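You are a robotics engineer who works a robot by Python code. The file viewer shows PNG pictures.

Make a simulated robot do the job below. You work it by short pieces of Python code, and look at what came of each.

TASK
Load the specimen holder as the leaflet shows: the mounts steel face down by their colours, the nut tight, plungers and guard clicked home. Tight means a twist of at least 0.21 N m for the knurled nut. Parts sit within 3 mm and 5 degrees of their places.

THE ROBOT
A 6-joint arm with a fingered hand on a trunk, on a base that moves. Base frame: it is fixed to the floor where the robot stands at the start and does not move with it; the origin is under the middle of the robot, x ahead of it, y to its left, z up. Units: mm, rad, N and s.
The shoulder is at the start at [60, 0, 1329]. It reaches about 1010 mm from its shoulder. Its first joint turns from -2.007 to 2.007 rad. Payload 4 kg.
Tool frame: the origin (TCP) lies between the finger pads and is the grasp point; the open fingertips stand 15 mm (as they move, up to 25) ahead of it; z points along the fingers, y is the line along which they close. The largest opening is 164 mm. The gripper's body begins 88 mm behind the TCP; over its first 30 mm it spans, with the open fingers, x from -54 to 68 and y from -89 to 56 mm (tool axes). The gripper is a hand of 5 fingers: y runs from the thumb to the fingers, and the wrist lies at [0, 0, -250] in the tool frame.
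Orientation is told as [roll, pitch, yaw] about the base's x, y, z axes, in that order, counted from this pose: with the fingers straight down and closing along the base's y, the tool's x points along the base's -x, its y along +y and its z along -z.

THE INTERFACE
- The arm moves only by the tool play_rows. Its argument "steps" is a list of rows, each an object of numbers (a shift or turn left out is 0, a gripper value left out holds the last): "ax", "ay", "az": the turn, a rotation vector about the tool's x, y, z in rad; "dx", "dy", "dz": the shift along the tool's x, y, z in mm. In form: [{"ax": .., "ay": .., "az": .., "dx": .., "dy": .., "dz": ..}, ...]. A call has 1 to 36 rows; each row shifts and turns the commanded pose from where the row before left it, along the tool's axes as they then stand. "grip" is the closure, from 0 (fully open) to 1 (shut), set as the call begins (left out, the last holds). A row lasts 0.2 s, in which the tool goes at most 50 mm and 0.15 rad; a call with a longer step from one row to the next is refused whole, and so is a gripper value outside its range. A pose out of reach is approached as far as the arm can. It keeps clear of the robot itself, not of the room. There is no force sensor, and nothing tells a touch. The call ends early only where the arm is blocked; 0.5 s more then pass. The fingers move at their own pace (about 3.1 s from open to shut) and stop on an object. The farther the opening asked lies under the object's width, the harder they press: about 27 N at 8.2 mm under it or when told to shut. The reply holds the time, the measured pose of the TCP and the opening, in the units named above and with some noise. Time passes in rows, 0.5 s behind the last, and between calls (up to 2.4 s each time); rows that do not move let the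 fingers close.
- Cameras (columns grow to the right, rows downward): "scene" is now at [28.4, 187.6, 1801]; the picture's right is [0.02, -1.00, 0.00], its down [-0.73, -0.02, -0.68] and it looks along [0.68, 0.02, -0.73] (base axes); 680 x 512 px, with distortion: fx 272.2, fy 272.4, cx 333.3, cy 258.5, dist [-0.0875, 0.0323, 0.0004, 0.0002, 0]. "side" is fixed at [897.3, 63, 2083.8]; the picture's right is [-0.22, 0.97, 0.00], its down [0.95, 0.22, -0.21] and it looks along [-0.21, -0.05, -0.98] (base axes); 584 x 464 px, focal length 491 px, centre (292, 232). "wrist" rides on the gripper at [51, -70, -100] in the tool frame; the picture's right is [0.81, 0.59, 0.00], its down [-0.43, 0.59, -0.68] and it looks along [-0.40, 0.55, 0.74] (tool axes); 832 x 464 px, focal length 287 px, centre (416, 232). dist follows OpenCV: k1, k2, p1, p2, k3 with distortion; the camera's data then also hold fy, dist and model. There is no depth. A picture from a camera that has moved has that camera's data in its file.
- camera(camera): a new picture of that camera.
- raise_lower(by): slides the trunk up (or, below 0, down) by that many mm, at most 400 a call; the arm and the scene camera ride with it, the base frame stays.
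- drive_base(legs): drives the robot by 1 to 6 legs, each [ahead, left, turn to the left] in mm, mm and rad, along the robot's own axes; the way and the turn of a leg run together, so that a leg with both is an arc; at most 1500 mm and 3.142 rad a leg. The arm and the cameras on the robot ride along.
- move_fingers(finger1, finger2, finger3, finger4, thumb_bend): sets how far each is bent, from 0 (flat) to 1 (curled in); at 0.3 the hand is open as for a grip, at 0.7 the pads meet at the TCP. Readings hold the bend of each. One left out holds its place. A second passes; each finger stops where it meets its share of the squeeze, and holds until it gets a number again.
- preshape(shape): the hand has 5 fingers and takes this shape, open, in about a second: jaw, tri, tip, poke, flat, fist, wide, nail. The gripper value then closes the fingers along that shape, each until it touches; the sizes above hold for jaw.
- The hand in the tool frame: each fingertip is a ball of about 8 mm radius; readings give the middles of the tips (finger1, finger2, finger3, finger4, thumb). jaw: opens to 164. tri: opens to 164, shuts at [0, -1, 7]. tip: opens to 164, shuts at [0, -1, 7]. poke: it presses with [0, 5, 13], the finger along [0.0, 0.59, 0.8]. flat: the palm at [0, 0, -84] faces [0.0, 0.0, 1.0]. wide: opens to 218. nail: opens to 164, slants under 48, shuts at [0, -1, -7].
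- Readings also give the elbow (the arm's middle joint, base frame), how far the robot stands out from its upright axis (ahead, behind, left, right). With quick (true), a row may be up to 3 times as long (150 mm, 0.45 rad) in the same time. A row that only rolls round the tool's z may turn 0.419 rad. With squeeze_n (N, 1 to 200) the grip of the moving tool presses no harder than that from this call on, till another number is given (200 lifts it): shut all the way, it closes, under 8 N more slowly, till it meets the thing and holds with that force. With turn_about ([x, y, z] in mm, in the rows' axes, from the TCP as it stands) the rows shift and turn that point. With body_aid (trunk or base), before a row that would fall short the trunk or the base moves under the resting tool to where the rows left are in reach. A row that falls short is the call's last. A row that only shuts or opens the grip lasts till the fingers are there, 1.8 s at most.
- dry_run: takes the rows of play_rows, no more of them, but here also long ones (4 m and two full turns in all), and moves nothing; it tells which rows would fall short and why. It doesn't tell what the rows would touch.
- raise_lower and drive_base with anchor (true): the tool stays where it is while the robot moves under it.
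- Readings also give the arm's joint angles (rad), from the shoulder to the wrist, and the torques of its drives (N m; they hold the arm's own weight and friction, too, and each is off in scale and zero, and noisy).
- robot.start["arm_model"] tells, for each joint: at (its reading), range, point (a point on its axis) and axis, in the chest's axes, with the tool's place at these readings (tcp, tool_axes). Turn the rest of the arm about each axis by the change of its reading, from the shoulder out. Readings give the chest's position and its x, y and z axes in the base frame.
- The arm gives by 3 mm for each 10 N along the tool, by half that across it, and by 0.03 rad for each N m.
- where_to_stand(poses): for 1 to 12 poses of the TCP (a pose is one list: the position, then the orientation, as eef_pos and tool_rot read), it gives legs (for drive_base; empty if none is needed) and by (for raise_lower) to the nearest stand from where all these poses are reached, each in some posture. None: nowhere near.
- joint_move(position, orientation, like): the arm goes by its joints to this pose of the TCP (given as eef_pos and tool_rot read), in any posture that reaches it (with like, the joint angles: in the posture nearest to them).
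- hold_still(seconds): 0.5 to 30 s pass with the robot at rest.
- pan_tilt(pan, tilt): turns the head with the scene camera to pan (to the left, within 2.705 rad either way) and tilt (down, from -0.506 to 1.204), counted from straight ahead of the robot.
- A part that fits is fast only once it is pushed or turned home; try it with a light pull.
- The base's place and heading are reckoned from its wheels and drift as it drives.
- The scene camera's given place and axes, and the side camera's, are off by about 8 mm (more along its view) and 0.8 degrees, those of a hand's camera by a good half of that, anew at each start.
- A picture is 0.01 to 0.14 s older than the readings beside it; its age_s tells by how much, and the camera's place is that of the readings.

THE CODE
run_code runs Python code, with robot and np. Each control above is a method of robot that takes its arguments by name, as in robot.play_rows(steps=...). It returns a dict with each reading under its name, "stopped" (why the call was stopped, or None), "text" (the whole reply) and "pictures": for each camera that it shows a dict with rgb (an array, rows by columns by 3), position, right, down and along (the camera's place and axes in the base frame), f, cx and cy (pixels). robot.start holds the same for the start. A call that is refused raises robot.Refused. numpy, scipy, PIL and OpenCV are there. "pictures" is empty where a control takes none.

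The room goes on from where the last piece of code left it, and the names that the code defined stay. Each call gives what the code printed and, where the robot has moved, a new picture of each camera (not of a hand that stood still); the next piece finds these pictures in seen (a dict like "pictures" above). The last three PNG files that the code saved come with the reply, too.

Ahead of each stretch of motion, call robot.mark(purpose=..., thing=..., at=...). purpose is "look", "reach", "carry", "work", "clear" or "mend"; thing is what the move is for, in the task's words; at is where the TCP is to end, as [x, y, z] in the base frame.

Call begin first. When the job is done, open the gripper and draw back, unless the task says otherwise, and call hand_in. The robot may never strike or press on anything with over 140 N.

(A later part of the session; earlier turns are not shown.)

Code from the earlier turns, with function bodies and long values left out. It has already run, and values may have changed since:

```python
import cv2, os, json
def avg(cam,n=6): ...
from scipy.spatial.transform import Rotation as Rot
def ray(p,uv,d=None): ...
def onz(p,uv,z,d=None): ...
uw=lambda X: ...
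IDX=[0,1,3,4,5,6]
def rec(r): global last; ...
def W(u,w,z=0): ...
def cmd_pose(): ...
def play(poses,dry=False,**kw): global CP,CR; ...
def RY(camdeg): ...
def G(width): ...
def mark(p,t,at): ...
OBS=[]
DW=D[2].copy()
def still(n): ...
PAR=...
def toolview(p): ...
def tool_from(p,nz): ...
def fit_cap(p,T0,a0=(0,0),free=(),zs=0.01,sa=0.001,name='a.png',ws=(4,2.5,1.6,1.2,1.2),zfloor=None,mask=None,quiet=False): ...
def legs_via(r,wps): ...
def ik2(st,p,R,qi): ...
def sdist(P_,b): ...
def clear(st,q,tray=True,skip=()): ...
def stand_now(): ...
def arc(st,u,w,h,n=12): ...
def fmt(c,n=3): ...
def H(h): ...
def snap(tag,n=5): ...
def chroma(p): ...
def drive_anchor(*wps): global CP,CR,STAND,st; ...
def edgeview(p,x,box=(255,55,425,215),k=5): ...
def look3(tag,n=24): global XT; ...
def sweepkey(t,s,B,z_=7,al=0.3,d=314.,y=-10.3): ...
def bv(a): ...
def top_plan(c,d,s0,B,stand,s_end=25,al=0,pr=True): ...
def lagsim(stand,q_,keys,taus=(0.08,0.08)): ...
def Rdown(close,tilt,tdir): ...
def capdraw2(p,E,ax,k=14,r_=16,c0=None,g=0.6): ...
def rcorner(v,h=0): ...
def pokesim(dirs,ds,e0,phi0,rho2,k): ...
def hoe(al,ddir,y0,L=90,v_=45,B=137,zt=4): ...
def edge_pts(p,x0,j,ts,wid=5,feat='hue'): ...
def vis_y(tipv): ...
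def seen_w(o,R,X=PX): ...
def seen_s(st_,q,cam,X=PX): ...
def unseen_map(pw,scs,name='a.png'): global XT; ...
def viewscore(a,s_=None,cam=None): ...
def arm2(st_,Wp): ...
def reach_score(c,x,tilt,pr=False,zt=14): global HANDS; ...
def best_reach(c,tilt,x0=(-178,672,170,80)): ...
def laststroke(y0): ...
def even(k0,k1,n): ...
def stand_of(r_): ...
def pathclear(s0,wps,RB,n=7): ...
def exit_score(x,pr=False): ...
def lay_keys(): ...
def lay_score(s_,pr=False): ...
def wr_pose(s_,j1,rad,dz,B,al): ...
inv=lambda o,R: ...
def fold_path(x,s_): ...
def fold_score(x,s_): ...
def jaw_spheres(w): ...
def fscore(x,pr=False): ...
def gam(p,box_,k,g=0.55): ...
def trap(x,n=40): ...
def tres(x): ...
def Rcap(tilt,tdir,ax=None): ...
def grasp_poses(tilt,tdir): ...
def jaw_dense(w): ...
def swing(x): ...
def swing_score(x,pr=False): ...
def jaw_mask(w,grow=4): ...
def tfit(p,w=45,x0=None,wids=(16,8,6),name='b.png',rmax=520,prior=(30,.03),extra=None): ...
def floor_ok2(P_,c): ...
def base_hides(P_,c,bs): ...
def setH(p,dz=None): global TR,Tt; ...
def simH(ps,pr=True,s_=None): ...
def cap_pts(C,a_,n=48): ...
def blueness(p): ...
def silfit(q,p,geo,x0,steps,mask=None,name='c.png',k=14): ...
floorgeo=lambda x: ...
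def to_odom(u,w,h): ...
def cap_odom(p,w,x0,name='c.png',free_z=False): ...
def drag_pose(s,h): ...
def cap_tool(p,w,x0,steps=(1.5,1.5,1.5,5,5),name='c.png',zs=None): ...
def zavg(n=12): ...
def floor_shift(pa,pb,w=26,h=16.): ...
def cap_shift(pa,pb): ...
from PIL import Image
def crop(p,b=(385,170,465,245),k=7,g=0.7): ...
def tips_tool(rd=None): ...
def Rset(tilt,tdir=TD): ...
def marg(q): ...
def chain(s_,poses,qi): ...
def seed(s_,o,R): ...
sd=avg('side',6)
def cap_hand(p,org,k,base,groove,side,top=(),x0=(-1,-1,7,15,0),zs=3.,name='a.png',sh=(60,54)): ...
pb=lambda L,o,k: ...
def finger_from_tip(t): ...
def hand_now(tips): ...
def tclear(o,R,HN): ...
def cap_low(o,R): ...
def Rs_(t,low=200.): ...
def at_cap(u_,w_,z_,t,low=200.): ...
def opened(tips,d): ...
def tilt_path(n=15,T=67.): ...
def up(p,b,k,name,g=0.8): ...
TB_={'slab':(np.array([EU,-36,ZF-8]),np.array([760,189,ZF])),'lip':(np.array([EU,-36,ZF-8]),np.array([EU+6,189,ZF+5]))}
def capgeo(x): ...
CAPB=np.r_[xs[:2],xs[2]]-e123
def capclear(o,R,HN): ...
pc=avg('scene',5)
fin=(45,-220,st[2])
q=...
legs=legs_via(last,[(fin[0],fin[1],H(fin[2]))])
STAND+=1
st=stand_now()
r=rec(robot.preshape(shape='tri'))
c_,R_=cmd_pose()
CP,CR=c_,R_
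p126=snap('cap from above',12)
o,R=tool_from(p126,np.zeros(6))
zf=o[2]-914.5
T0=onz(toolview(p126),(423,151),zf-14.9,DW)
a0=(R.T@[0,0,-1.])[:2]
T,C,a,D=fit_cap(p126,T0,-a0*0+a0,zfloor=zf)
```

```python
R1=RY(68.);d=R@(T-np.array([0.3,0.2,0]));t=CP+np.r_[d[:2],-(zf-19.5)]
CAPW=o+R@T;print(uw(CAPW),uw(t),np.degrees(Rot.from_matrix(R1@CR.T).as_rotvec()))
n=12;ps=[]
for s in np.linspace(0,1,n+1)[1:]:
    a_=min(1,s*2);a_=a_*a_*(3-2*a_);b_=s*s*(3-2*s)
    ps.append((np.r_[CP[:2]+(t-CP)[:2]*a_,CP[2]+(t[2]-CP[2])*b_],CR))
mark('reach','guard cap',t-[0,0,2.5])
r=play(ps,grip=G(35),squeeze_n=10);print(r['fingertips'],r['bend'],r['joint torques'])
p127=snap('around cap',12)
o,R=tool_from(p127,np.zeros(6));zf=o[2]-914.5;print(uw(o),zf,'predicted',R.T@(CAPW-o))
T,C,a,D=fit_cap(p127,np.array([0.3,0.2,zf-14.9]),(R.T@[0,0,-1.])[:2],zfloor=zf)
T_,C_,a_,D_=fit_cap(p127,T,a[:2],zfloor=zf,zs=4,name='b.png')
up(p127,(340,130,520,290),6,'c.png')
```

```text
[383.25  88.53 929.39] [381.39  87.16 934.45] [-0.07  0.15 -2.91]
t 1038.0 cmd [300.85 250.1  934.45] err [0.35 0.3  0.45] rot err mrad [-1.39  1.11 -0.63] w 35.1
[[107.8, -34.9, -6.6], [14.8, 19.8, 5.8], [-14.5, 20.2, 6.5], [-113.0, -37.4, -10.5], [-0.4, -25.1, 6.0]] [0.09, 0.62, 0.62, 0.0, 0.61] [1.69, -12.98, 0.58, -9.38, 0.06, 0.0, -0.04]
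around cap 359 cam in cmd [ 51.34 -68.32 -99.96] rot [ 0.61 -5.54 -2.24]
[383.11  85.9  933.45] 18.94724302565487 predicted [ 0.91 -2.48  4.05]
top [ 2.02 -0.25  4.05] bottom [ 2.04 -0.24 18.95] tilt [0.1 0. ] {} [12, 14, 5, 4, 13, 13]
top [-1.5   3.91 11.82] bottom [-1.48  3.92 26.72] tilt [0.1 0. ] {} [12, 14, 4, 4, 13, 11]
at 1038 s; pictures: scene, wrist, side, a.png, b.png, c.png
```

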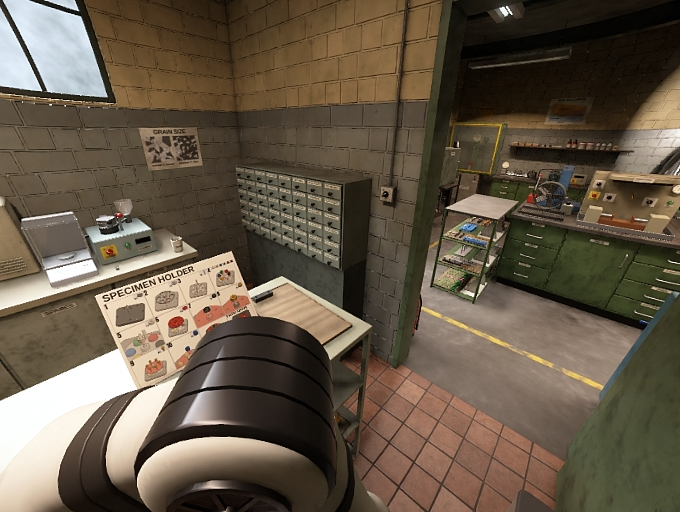

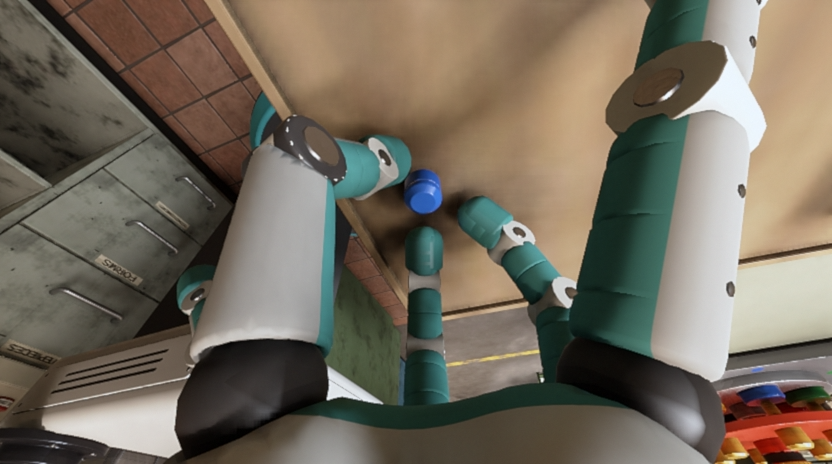

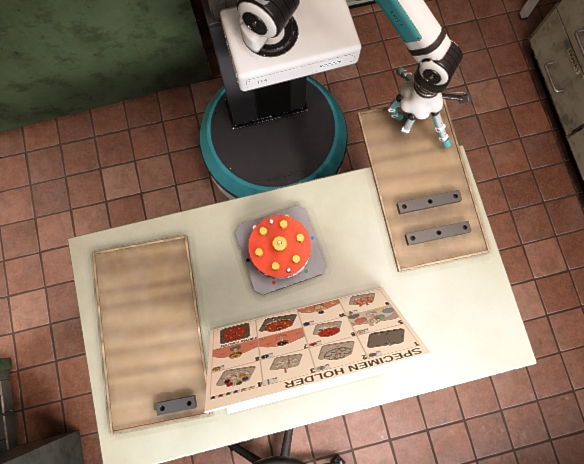

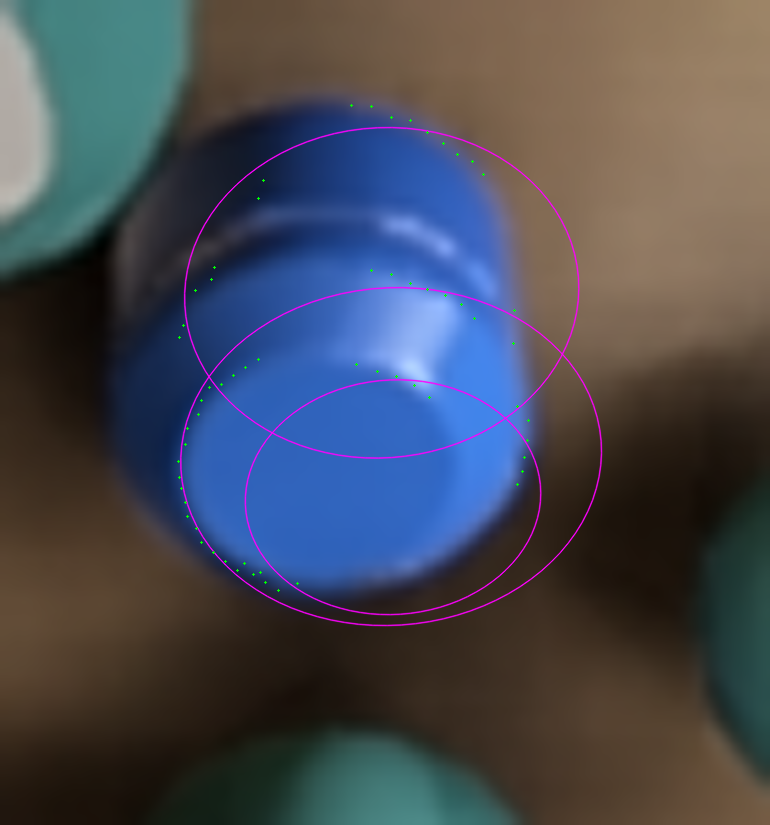

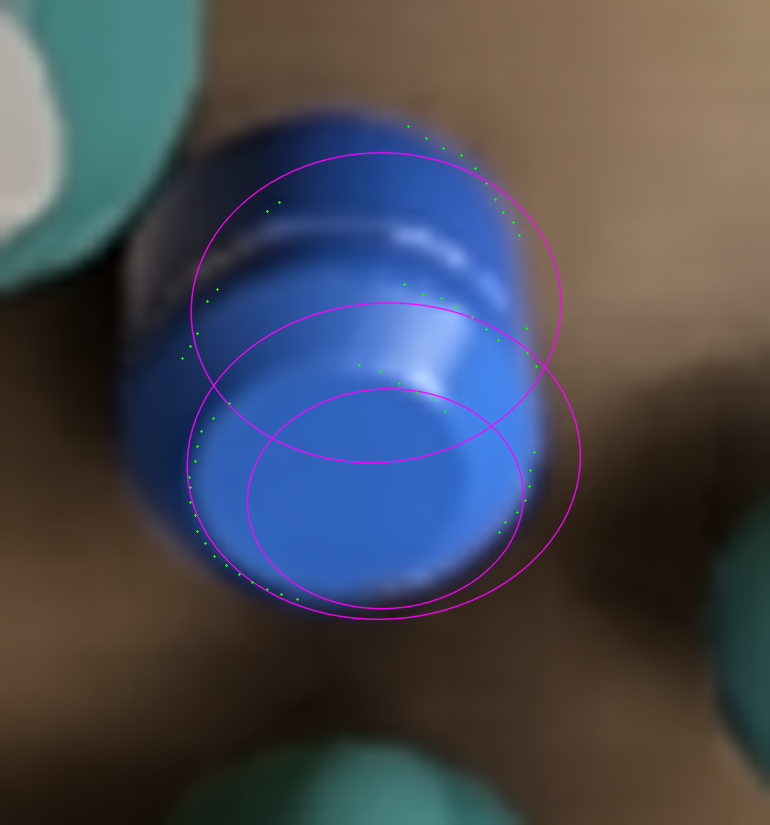

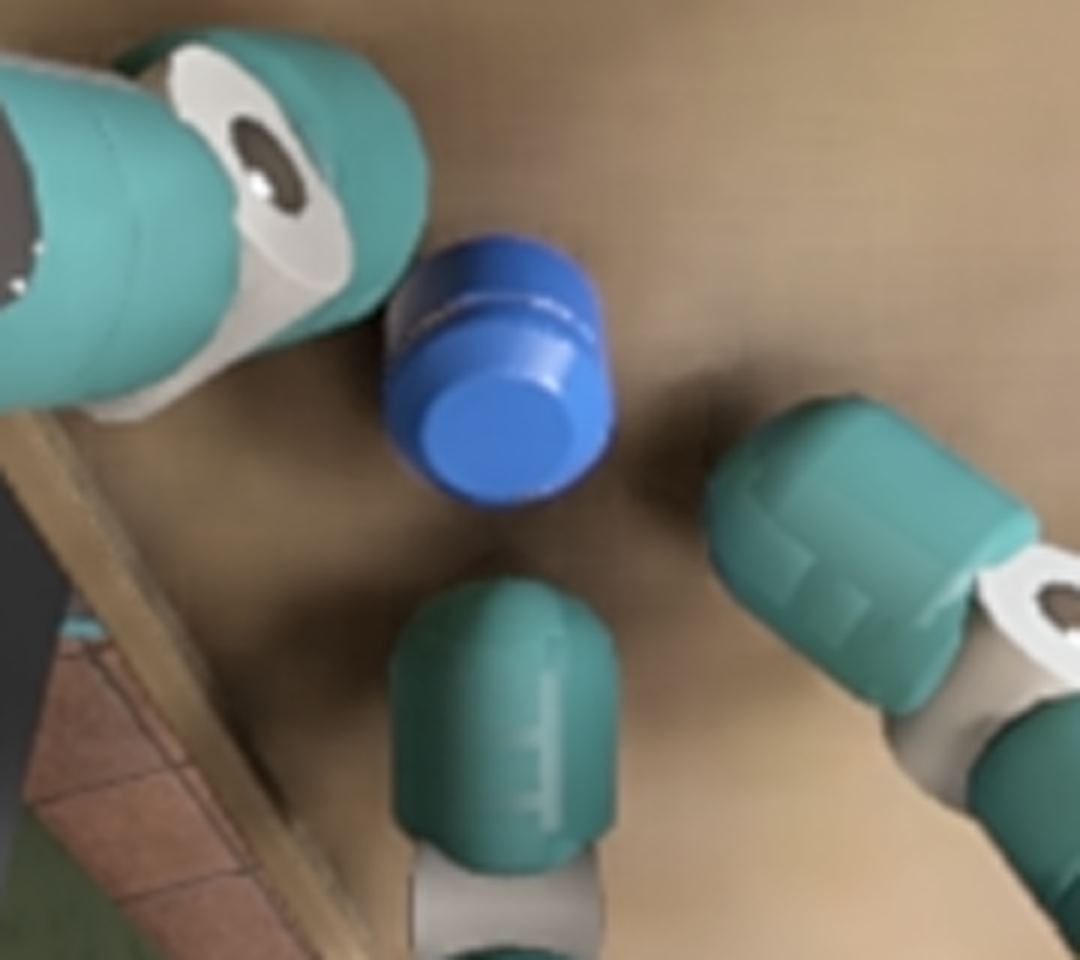

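```python
T0=onz(toolview(p127),(422.9,202.9),zf-14.9,DW);print(T0)
T,C,a,D=fit_cap(p127,T0,(R.T@[0,0,-1.])[:2],zfloor=zf,ws=(2.5,1.6,1.2,1.2))
T_,C_,a_,D_=fit_cap(p127,T,a[:2],zfloor=zf,zs=4,name='b.png',ws=(1.6,1.2,1.2))
T_,C_,a_,D_=fit_cap(p127,T,a[:2],zfloor=zf,free=('rt','r1','r2','d1','h'),name='c.png',ws=(1.6,1.2,1.2))
print('tool',uw(o),'cmd',uw(CP),'read',uw(np.array(last['eef_pos'])),'cap',uw(o+R@T),uw(CAPW))
```

```text
[ 0.36 -3.36  4.05]
top [ 0.2  -3.04  4.05] bottom [ 0.21 -3.03 18.95] tilt [0.1 0. ] {} [24, 24, 16, 8, 32, 25]
top [-0.75 -1.36  7.11] bottom [-0.73 -1.36 22.01] tilt [0.1 0. ] {} [24, 23, 16, 8, 32, 24]
top [ 0.24 -3.08  4.65] bottom [ 0.25 -3.07 18.95] tilt [0.1 0. ] {'rt': np.float64(5.72), 'r1': np.float64(8.75), 'r2': np.float64(8.9), 'd1': np.float64(2.3), 'h': np.float64(14.3)} [24, 23, 16, 8, 31, 25]
tool [383.11  85.9  933.45] cmd [381.39  87.16 934.45] read [381.84  87.27 934.9 ] cap [382.41  88.86 929.4 ] [383.25  88.53 929.39]
at 1038 s; pictures: a.png, b.png, c.png
```

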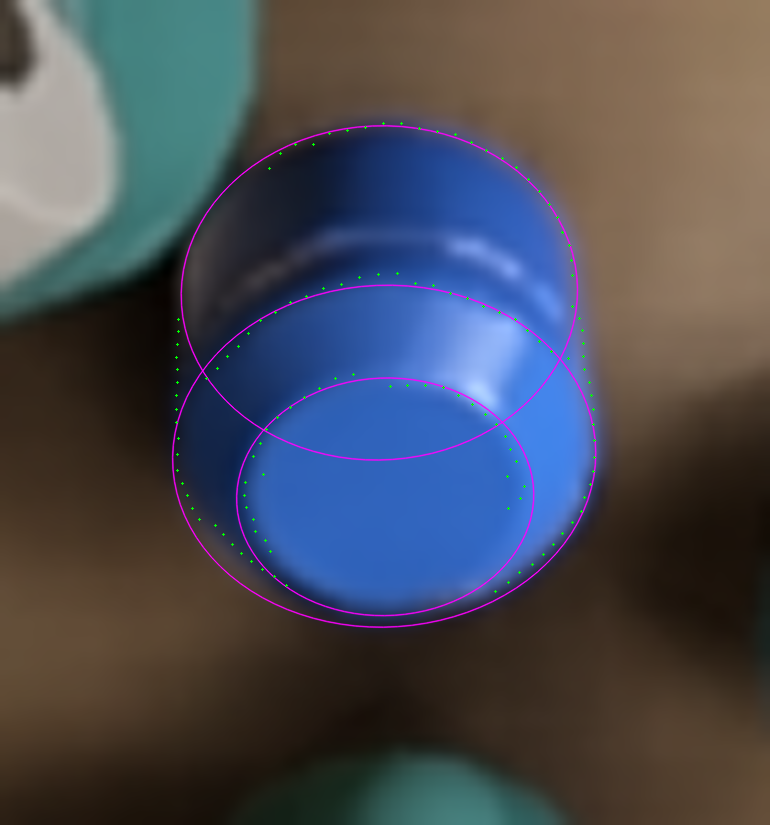

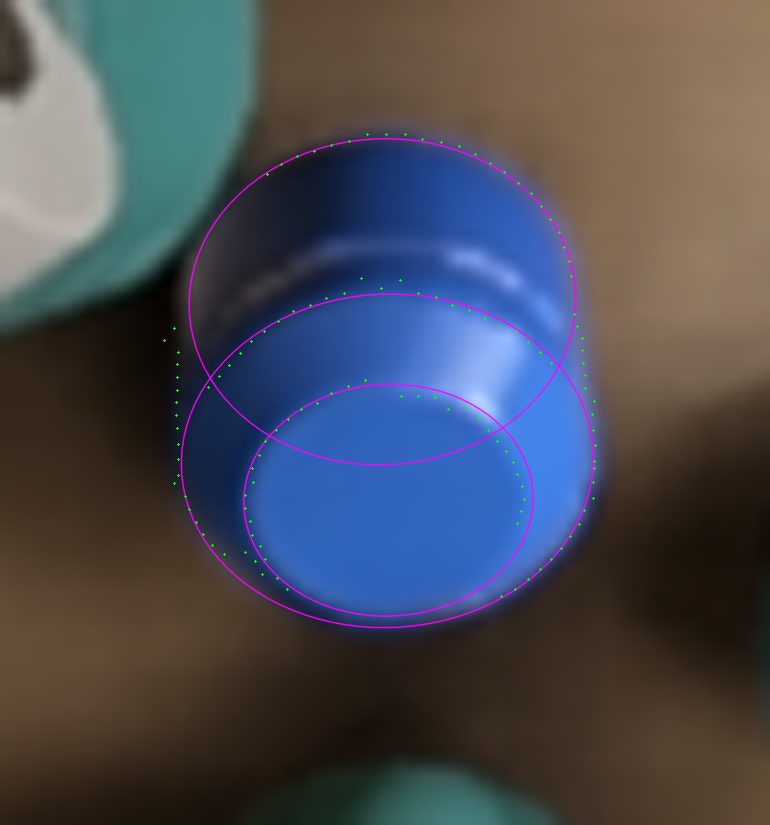

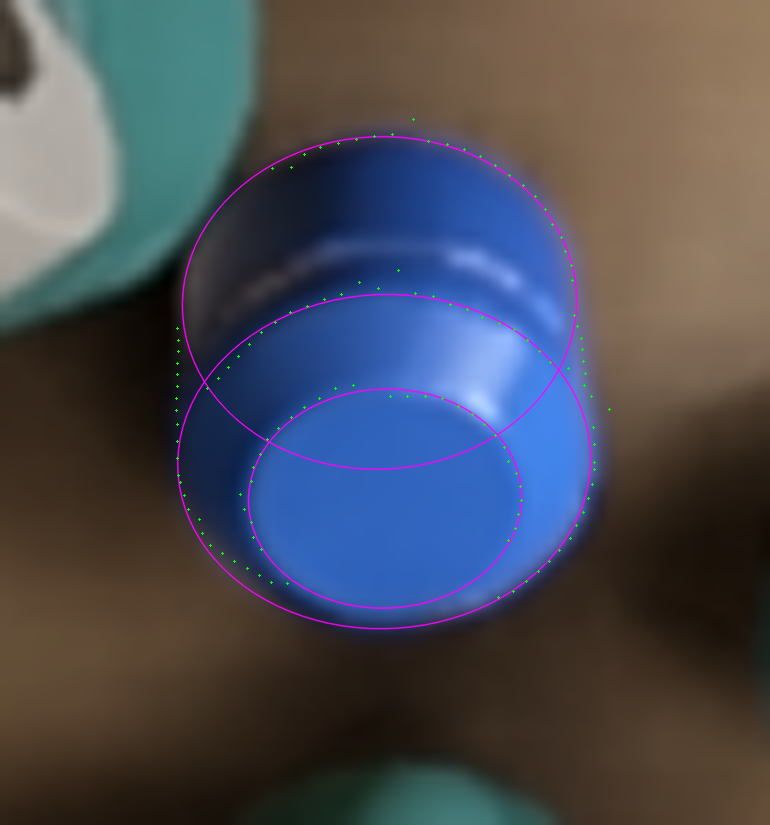

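```python
T127,_,_,_=fit_cap(p127,T0,(R.T@[0,0,-1.])[:2],zfloor=zf,ws=(2.5,1.6,1.2,1.2),quiet=True);o127=o.copy()
t=CP+CR@np.array([-0.5,-2.8,0]);t[2]=CP[2]-4.0
r=play([(CP+(t-CP)*f,CR) for f in (0.5,0.9,1)],grip=G(30));print(r['fingertips'],r['joint torques'])
p128=snap('low round cap',12)
o,R=tool_from(p128,np.zeros(6));zf=o[2]-914.5;print(uw(o),zf,'predicted',R.T@(o127+tool_from(p127,np.zeros(6))[1]@T127-o))
T,C,a,D=fit_cap(p128,R.T@(o127+tool_from(p127,np.zeros(6))[1]@T127-o),(R.T@[0,0,-1.])[:2],zfloor=zf,ws=(3,2.5,1.6,1.2,1.2))
T_,C_,a_,D_=fit_cap(p128,T,a[:2],zfloor=zf,zs=4,name='b.png',ws=(1.6,1.2,1.2))
up(p128,(340,130,520,290),6,'c.png')
```

```text
t 1039.1 cmd [298.55 251.77 930.45] err [-0.65  0.33  0.05] rot err mrad [-1.39  1.11  1.37] w 32.6
[[111.6, -35.3, -8.5], [11.0, 15.3, 4.2], [-11.0, 15.7, 3.8], [-107.8, -35.2, -5.5], [-0.3, -18.3, 4.4]] [1.29, -13.24, 0.95, -8.99, -0.04, 0.09, 0.01]
low round cap 360 cam in cmd [  51.89  -70.33 -101.56] rot [-1.61 -3.44 -1.  ]
[381.92  90.39 931.1 ] 16.598617998229656 predicted [0.02 1.6  1.7 ]
top [ 0.26 -0.82  1.7 ] bottom [ 0.24 -0.84 16.6 ] tilt [-0.1 -0.1] {} [21, 16, 8, 4, 30, 13]
top [-0.54  0.52  4.18] bottom [-0.55  0.49 19.08] tilt [-0.  -0.1] {} [22, 16, 8, 4, 30, 13]
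at 1039 s; pictures: scene, wrist, side, a.png, b.png, c.png
```

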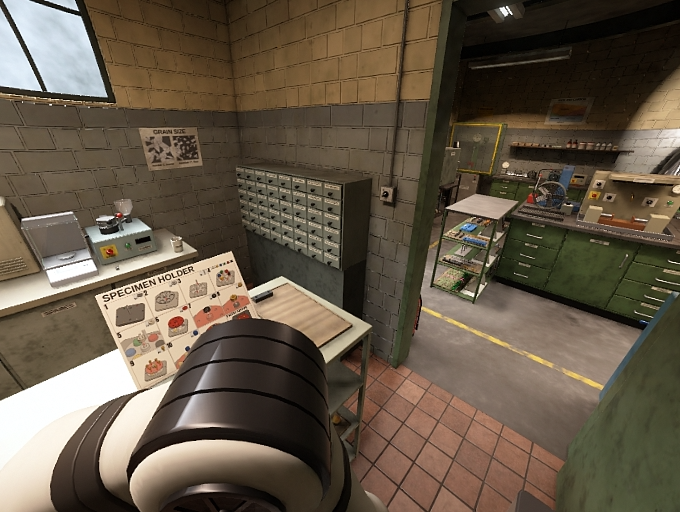

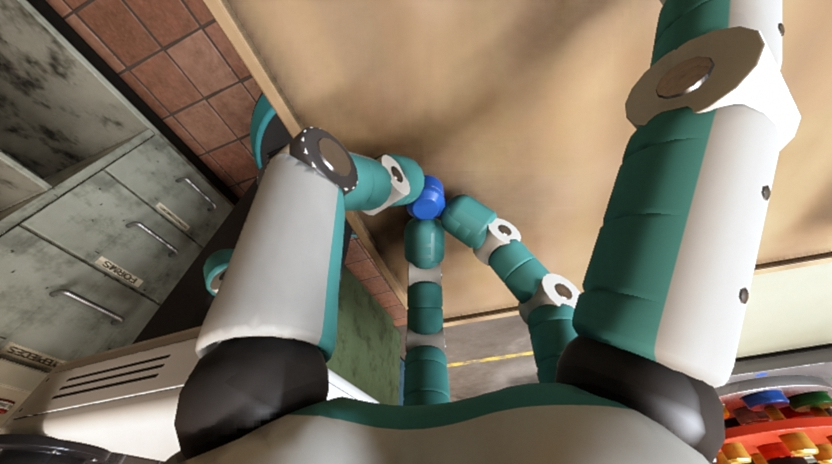

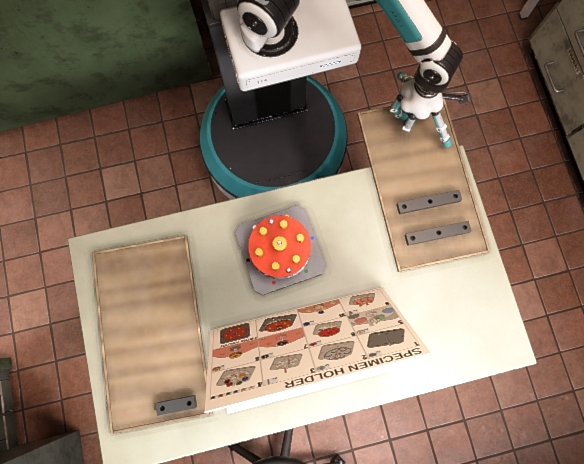

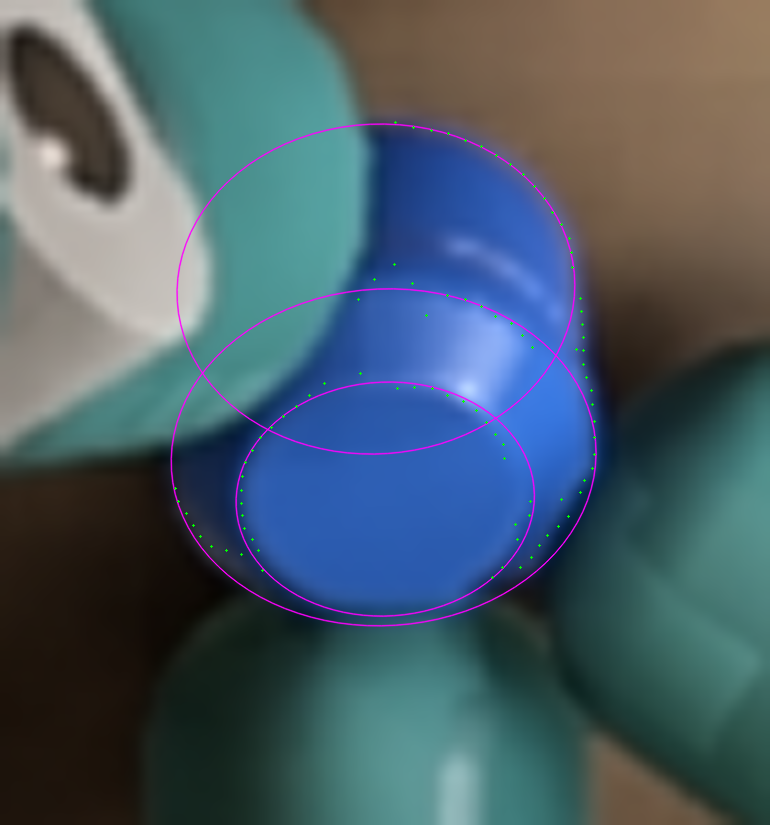

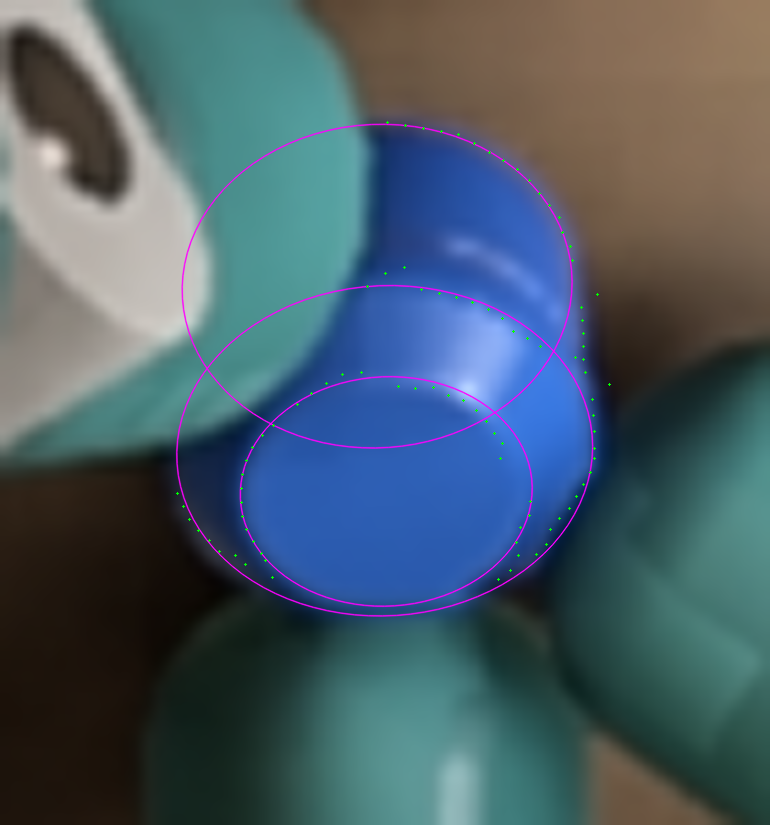

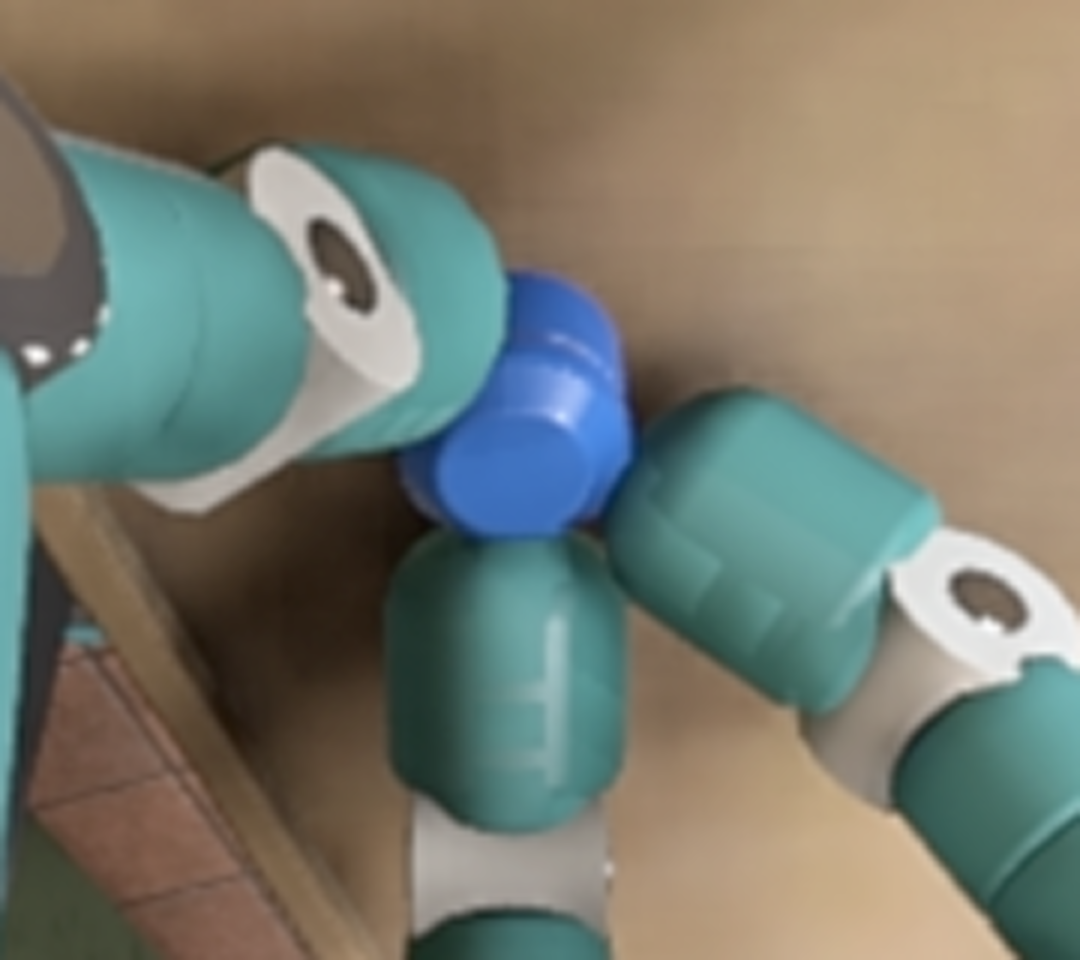

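```python
tg={p_['tag']:p_ for p_ in OBS if 'tag' in p_}
for k in('cap_above','cap_down','cap_grip','cap hover'):
    p_=tg[k];rd=p_['read'];print(k,rd['time_s'],uw(tool_from(p_,np.zeros(6))[0]).round(1),uw(p_['CP']).round(1),rd['eef_pos'][2],rd['grip_width'],rd['fingertips'])
for k in('cap_down','cap_grip'):
    p_=tg[k];fit_cap(p_,np.array([0.3,0.2,3.]),(0,0),zfloor=17,zs=5,name='x.png')
b=(370,150,490,260)
Image.fromarray(np.hstack([crop(tg['cap_down'],b,5),crop(tg['cap_grip'],b,5),crop(p128,b,5)])).save('cmp.png')
Image.fromarray(np.hstack([crop(p127,(150,0,330,170),4),crop(p128,(150,0,330,170),4)])).save('d.png')
sd3=avg('side',8);Image.fromarray(np.hstack([cv2.resize(s_['rgb'][60:280,350:500],None,fx=4,fy=4,interpolation=cv2.INTER_CUBIC) for s_ in(sd,sd3)])).save('a.png')
```

```text
cap_above 457.2 [ 720.8 -744.5  954.9] [ 722.9 -744.   955.7] 954.6 38.6 [[111.7, -37.5, -10.6], [16.2, 22.1, 6.0], [-17.2, 21.3, 6.5], [-110.5, -35.9, -8.0], [-0.7, -26.3, 6.4]]
cap_down 458.6 [ 724.6 -746.1  929.7] [ 724.2 -745.8  930.5] 930.7 34.6 [[111.3, -36.2, -9.9], [14.7, 19.9, 6.0], [-15.2, 21.2, 6.8], [-111.3, -36.0, -8.9], [-0.3, -25.6, 6.6]]
cap_grip 459.8 [ 722.9 -747.1  929.8] [ 723.4 -745.2  929.5] 930.1 10.7 [[109.3, -36.3, -8.2], [9.4, 13.1, 7.4], [-8.6, 11.2, 6.8], [-112.5, -36.6, -9.4], [0.7, -14.2, 7.3]]
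cap hover 464.4 [ 623.7 -320.9 1035.7] [ 624.  -319.6 1037.5] 1038.1 0.0 [[88.9, -28.8, 4.2], [5.0, 6.1, 7.9], [-5.5, 6.0, 9.3], [-90.0, -28.5, 5.4], [0.4, -1.8, 5.5]]
top [ 1.28 -0.51  3.53] bottom [ 1.28 -0.52 18.43] tilt [-0. -0.] {} [24, 33, 16, 8, 35, 25]
top [1.27 1.19 2.58] bottom [ 1.28  1.18 17.48] tilt [ 0. -0.] {} [19, 15, 13, 8, 36, 16]
at 1039 s; pictures: cmp.png, d.png, a.png
```

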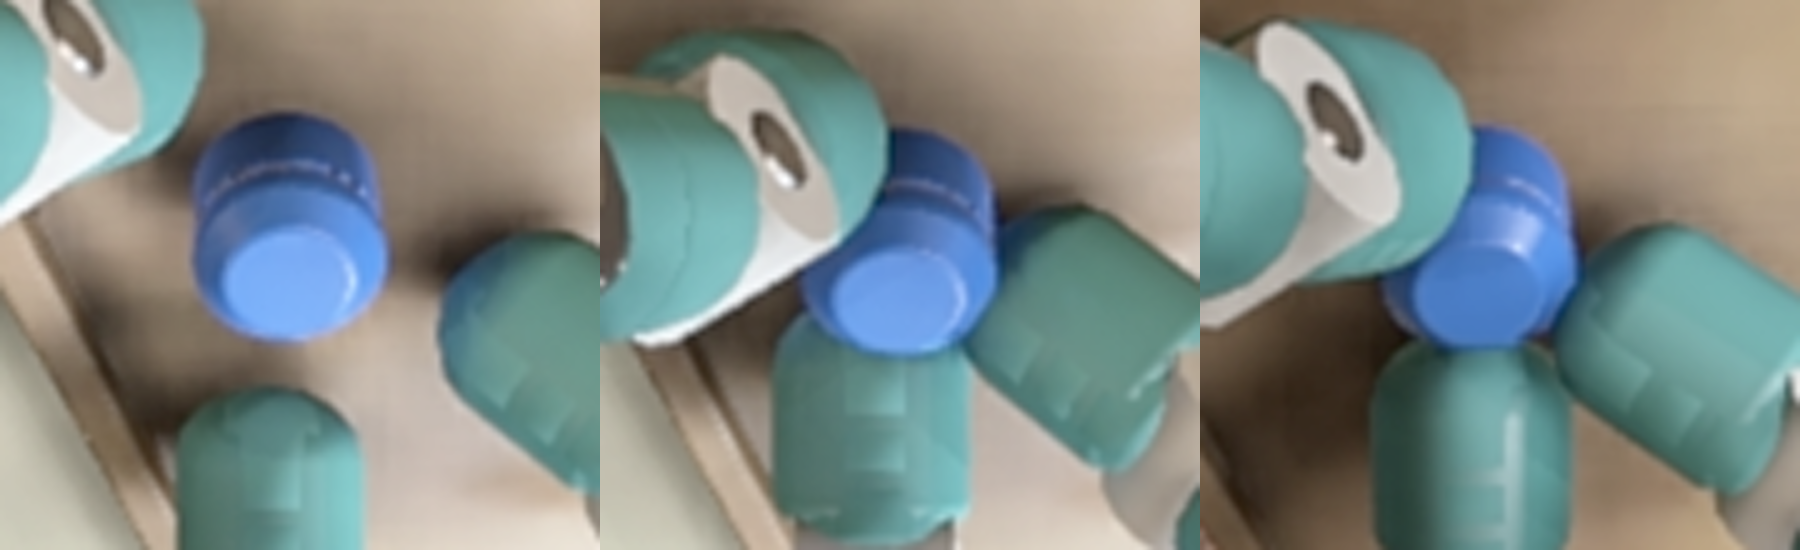

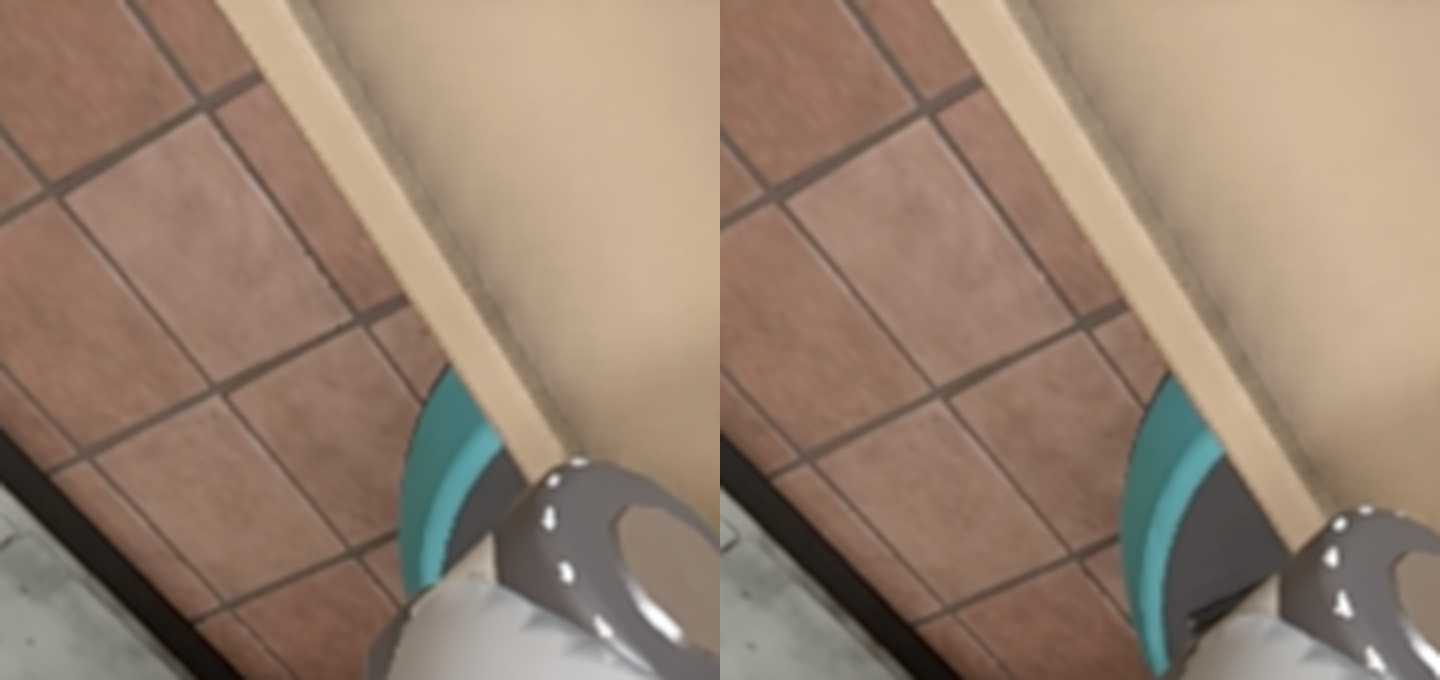

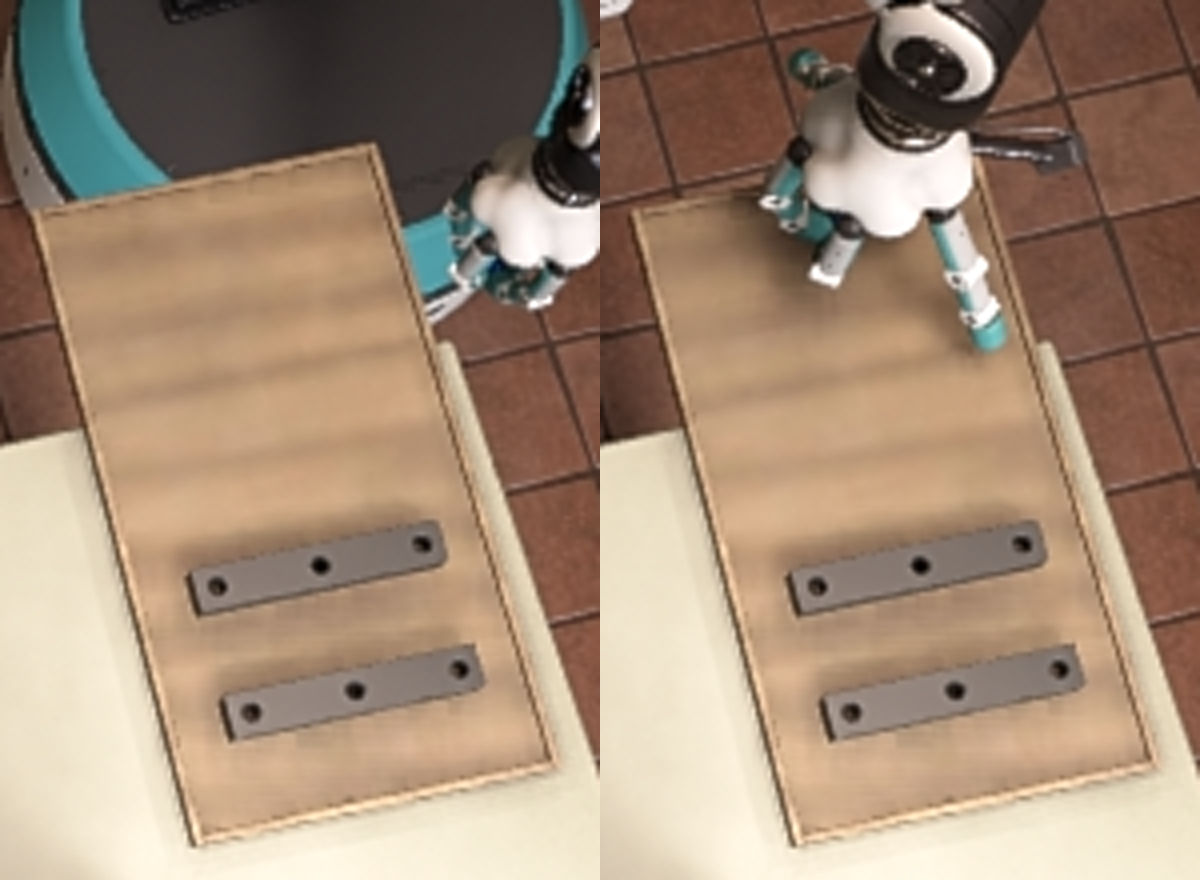

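```python
t=CP+CR@np.array([-0.9,-1.8,0]);t[2]=CP[2]+1.3
r=play([(CP+(t-CP)*f,CR) for f in (0.6,1)]);print(r['fingertips'])
r=play(still(1),grip=1.0,squeeze_n=5);print(r['fingertips'],r['bend'],r['grip_width'],r['joint torques'])
p129=snap('cap gripped',12)
o,R=tool_from(p129,np.zeros(6));print(uw(o))
T,C,a,D=fit_cap(p129,np.array([1.2,1.0,2.6]),(0,0),zfloor=17.3,zs=0.5,sa=0.06)
Image.fromarray(np.hstack([crop(tg['cap_grip'],b,6),crop(p129,b,6)])).save('cmp.png')
```

```text
t 1040.2 cmd [296.65 252.45 931.75] err [-1.15 -1.65 -0.75] rot err mrad [-1.39  1.11 -0.63] w 29.3
[[111.4, -36.7, -10.2], [14.0, 19.1, 7.0], [-13.9, 17.9, 7.0], [-112.9, -35.9, -9.7], [0.1, -23.3, 6.0]]
t 1041.7 cmd [296.65 252.45 931.75] err [-0.65  0.25  0.35] rot err mrad [-1.39  1.11  1.37] w 10.4
[[103.3, -33.8, -2.6], [9.5, 12.7, 6.0], [-8.9, 12.4, 7.6], [-104.0, -32.6, -3.0], [0.6, -13.7, 7.0]] [0.13, 0.66, 0.66, 0.14, 0.68] 10.4 [0.85, -13.08, 1.3, -9.04, 0.04, 0.1, 0.05]
cap gripped 361 cam in cmd [  50.43  -69.68 -101.16] rot [-1.8  -3.88 -1.06]
[379.29  90.77 932.03]
top [0.64 0.64 3.58] bottom [ 0.76  0.4  18.48] tilt [ 0.5 -0.9] {} [20, 16, 12, 8, 28, 13]
at 1042 s; pictures: scene, wrist, side, a.png, cmp.png
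```

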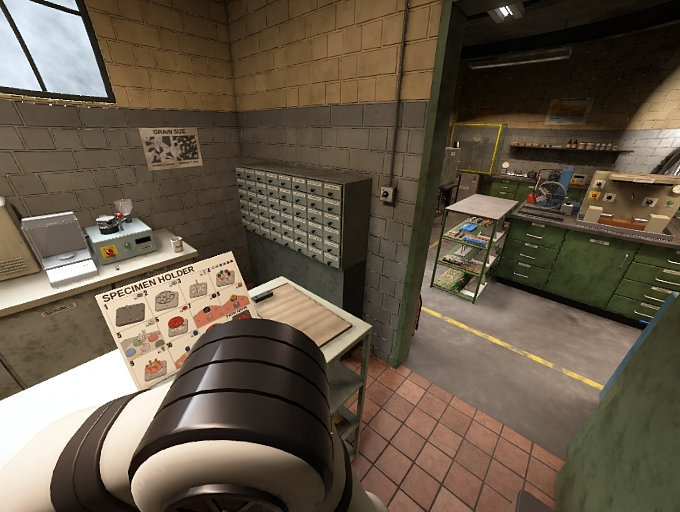

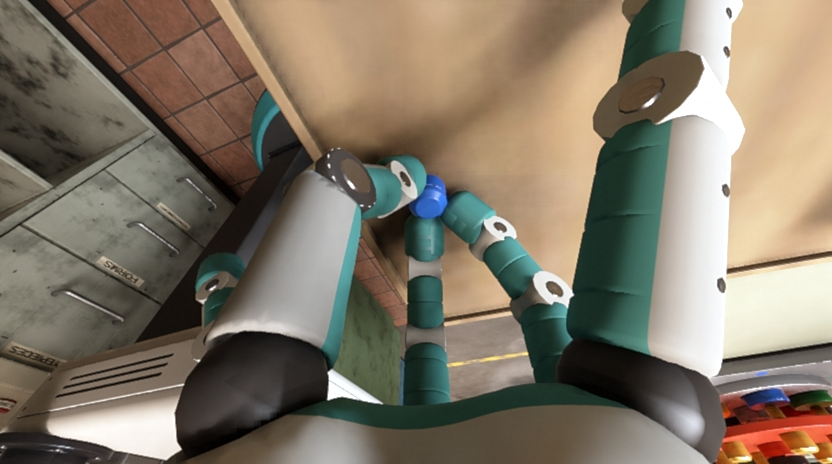

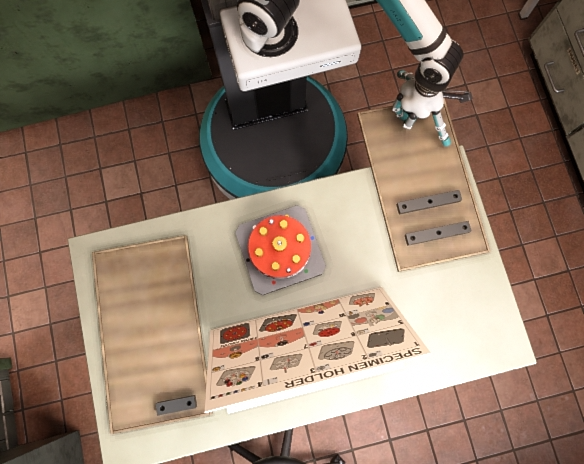

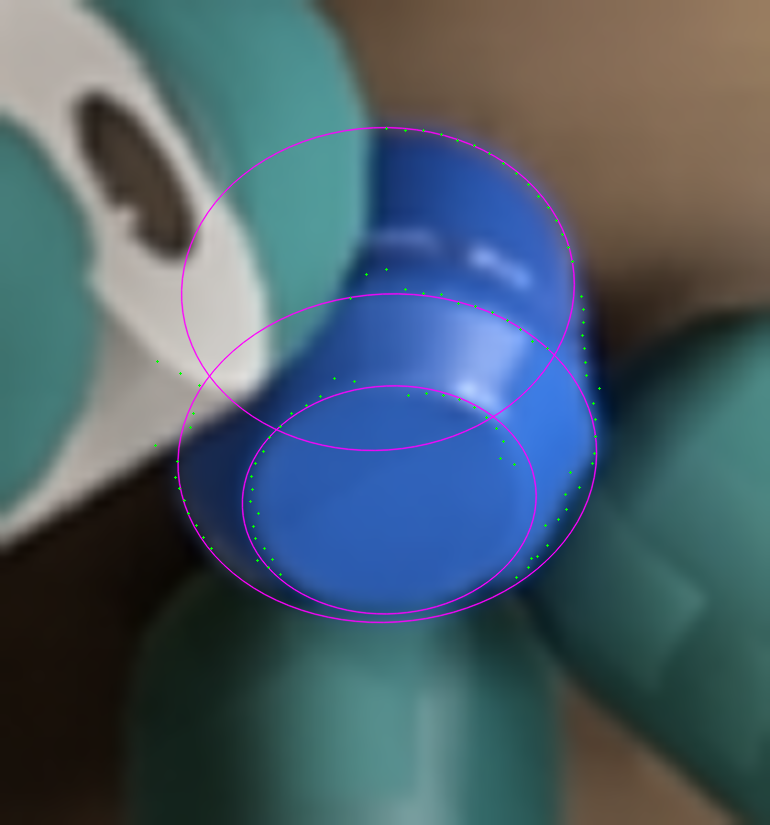

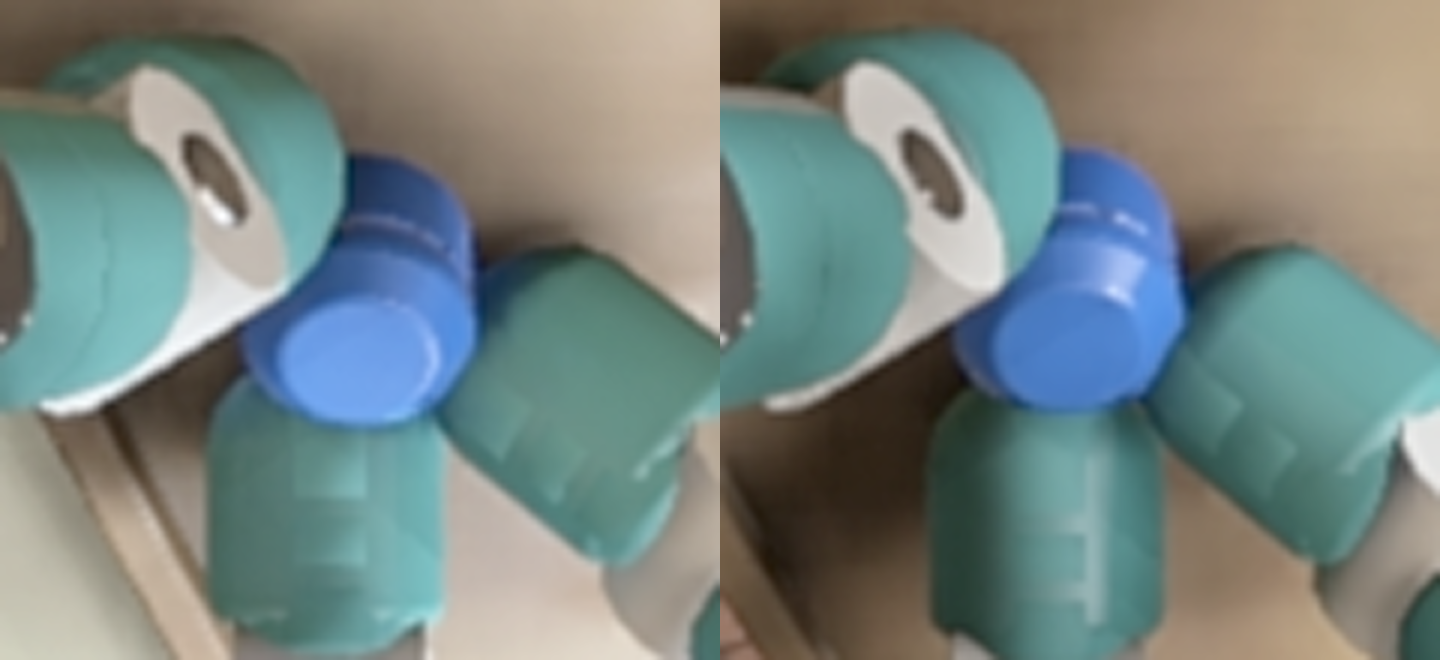

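```python
def cap_track(pa,pb):
    b_=(405,170,452,224);F=lambda p:cv2.GaussianBlur(np.clip(blueness(p),0,1.2).astype(np.float32),(0,0),0.8)[b_[1]:b_[3],b_[0]:b_[2]]
    lo=lambda a:(np.clip(a/np.percentile(a,85),0.35,0.75)-0.35)/0.4
    A,B=lo(F(pa)),lo(F(pb));yy,xx=np.mgrid[:A.shape[0],:A.shape[1]];f=lambda a:np.array([a.sum(),(a*xx).sum()/a.sum(),(a*yy).sum()/a.sum()]);return (f(B)-f(A)).round(2)
mark('carry','guard cap',W(624,-320,1012))
r=play([(CP+[0,0,z_],CR) for z_ in (2,4.5,6,6)]);print(r['fingertips'],r['bend'],r['grip_width'])
p130=snap('lifted 6',12);print(cap_track(p129,p130))
r=rec(robot.hold_still(seconds=3));print(r['fingertips'],r['bend'],r['grip_width'])
p131=snap('held 3 s',12);print(cap_track(p130,p131))
for p_ in(p130,p131): fit_cap(p_,T,a[:2],zfloor=C[2],zs=0.5,sa=0.06)
b=(390,155,470,240);Image.fromarray(np.hstack([crop(p_,b,7) for p_ in(p129,p130,p131)])).save('cmp.png')
```

```text
t 1043.0 cmd [296.65 252.45 937.75] err [-2.05 -1.35  0.15] rot err mrad [-1.39  1.11 -0.63] w 11.7
[[99.2, -31.8, 0.2], [9.8, 12.9, 7.3], [-8.9, 12.4, 7.6], [-94.6, -31.0, 1.8], [0.6, -13.7, 7.0]] [0.17, 0.66, 0.67, 0.22, 0.68] 11.7
lifted 6 362 cam in cmd [  48.6   -69.36 -100.77] rot [-1.91 -4.25 -0.85]
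[-22.69  -0.17   0.52]
[[102.2, -32.8, -1.9], [9.8, 12.9, 7.3], [-8.0, 11.6, 6.8], [-93.3, -30.0, 3.4], [0.6, -13.7, 7.0]] [0.15, 0.66, 0.67, 0.24, 0.68] 10.1
held 3 s 363 cam in cmd [  48.6   -69.36 -100.77] rot [-1.83 -4.18 -0.85]
[ 9.56  0.26 -0.79]
top [0.41 1.46 4.63] bottom [ 0.28  1.04 19.52] tilt [-0.5 -1.6] {} [24, 14, 12, 8, 27, 12]
top [0.64 1.05 4.47] bottom [ 0.72  0.84 19.37] tilt [ 0.3 -0.8] {} [22, 15, 12, 6, 27, 14]
at 1046 s; pictures: scene, wrist, side, a.png, cmp.png
```

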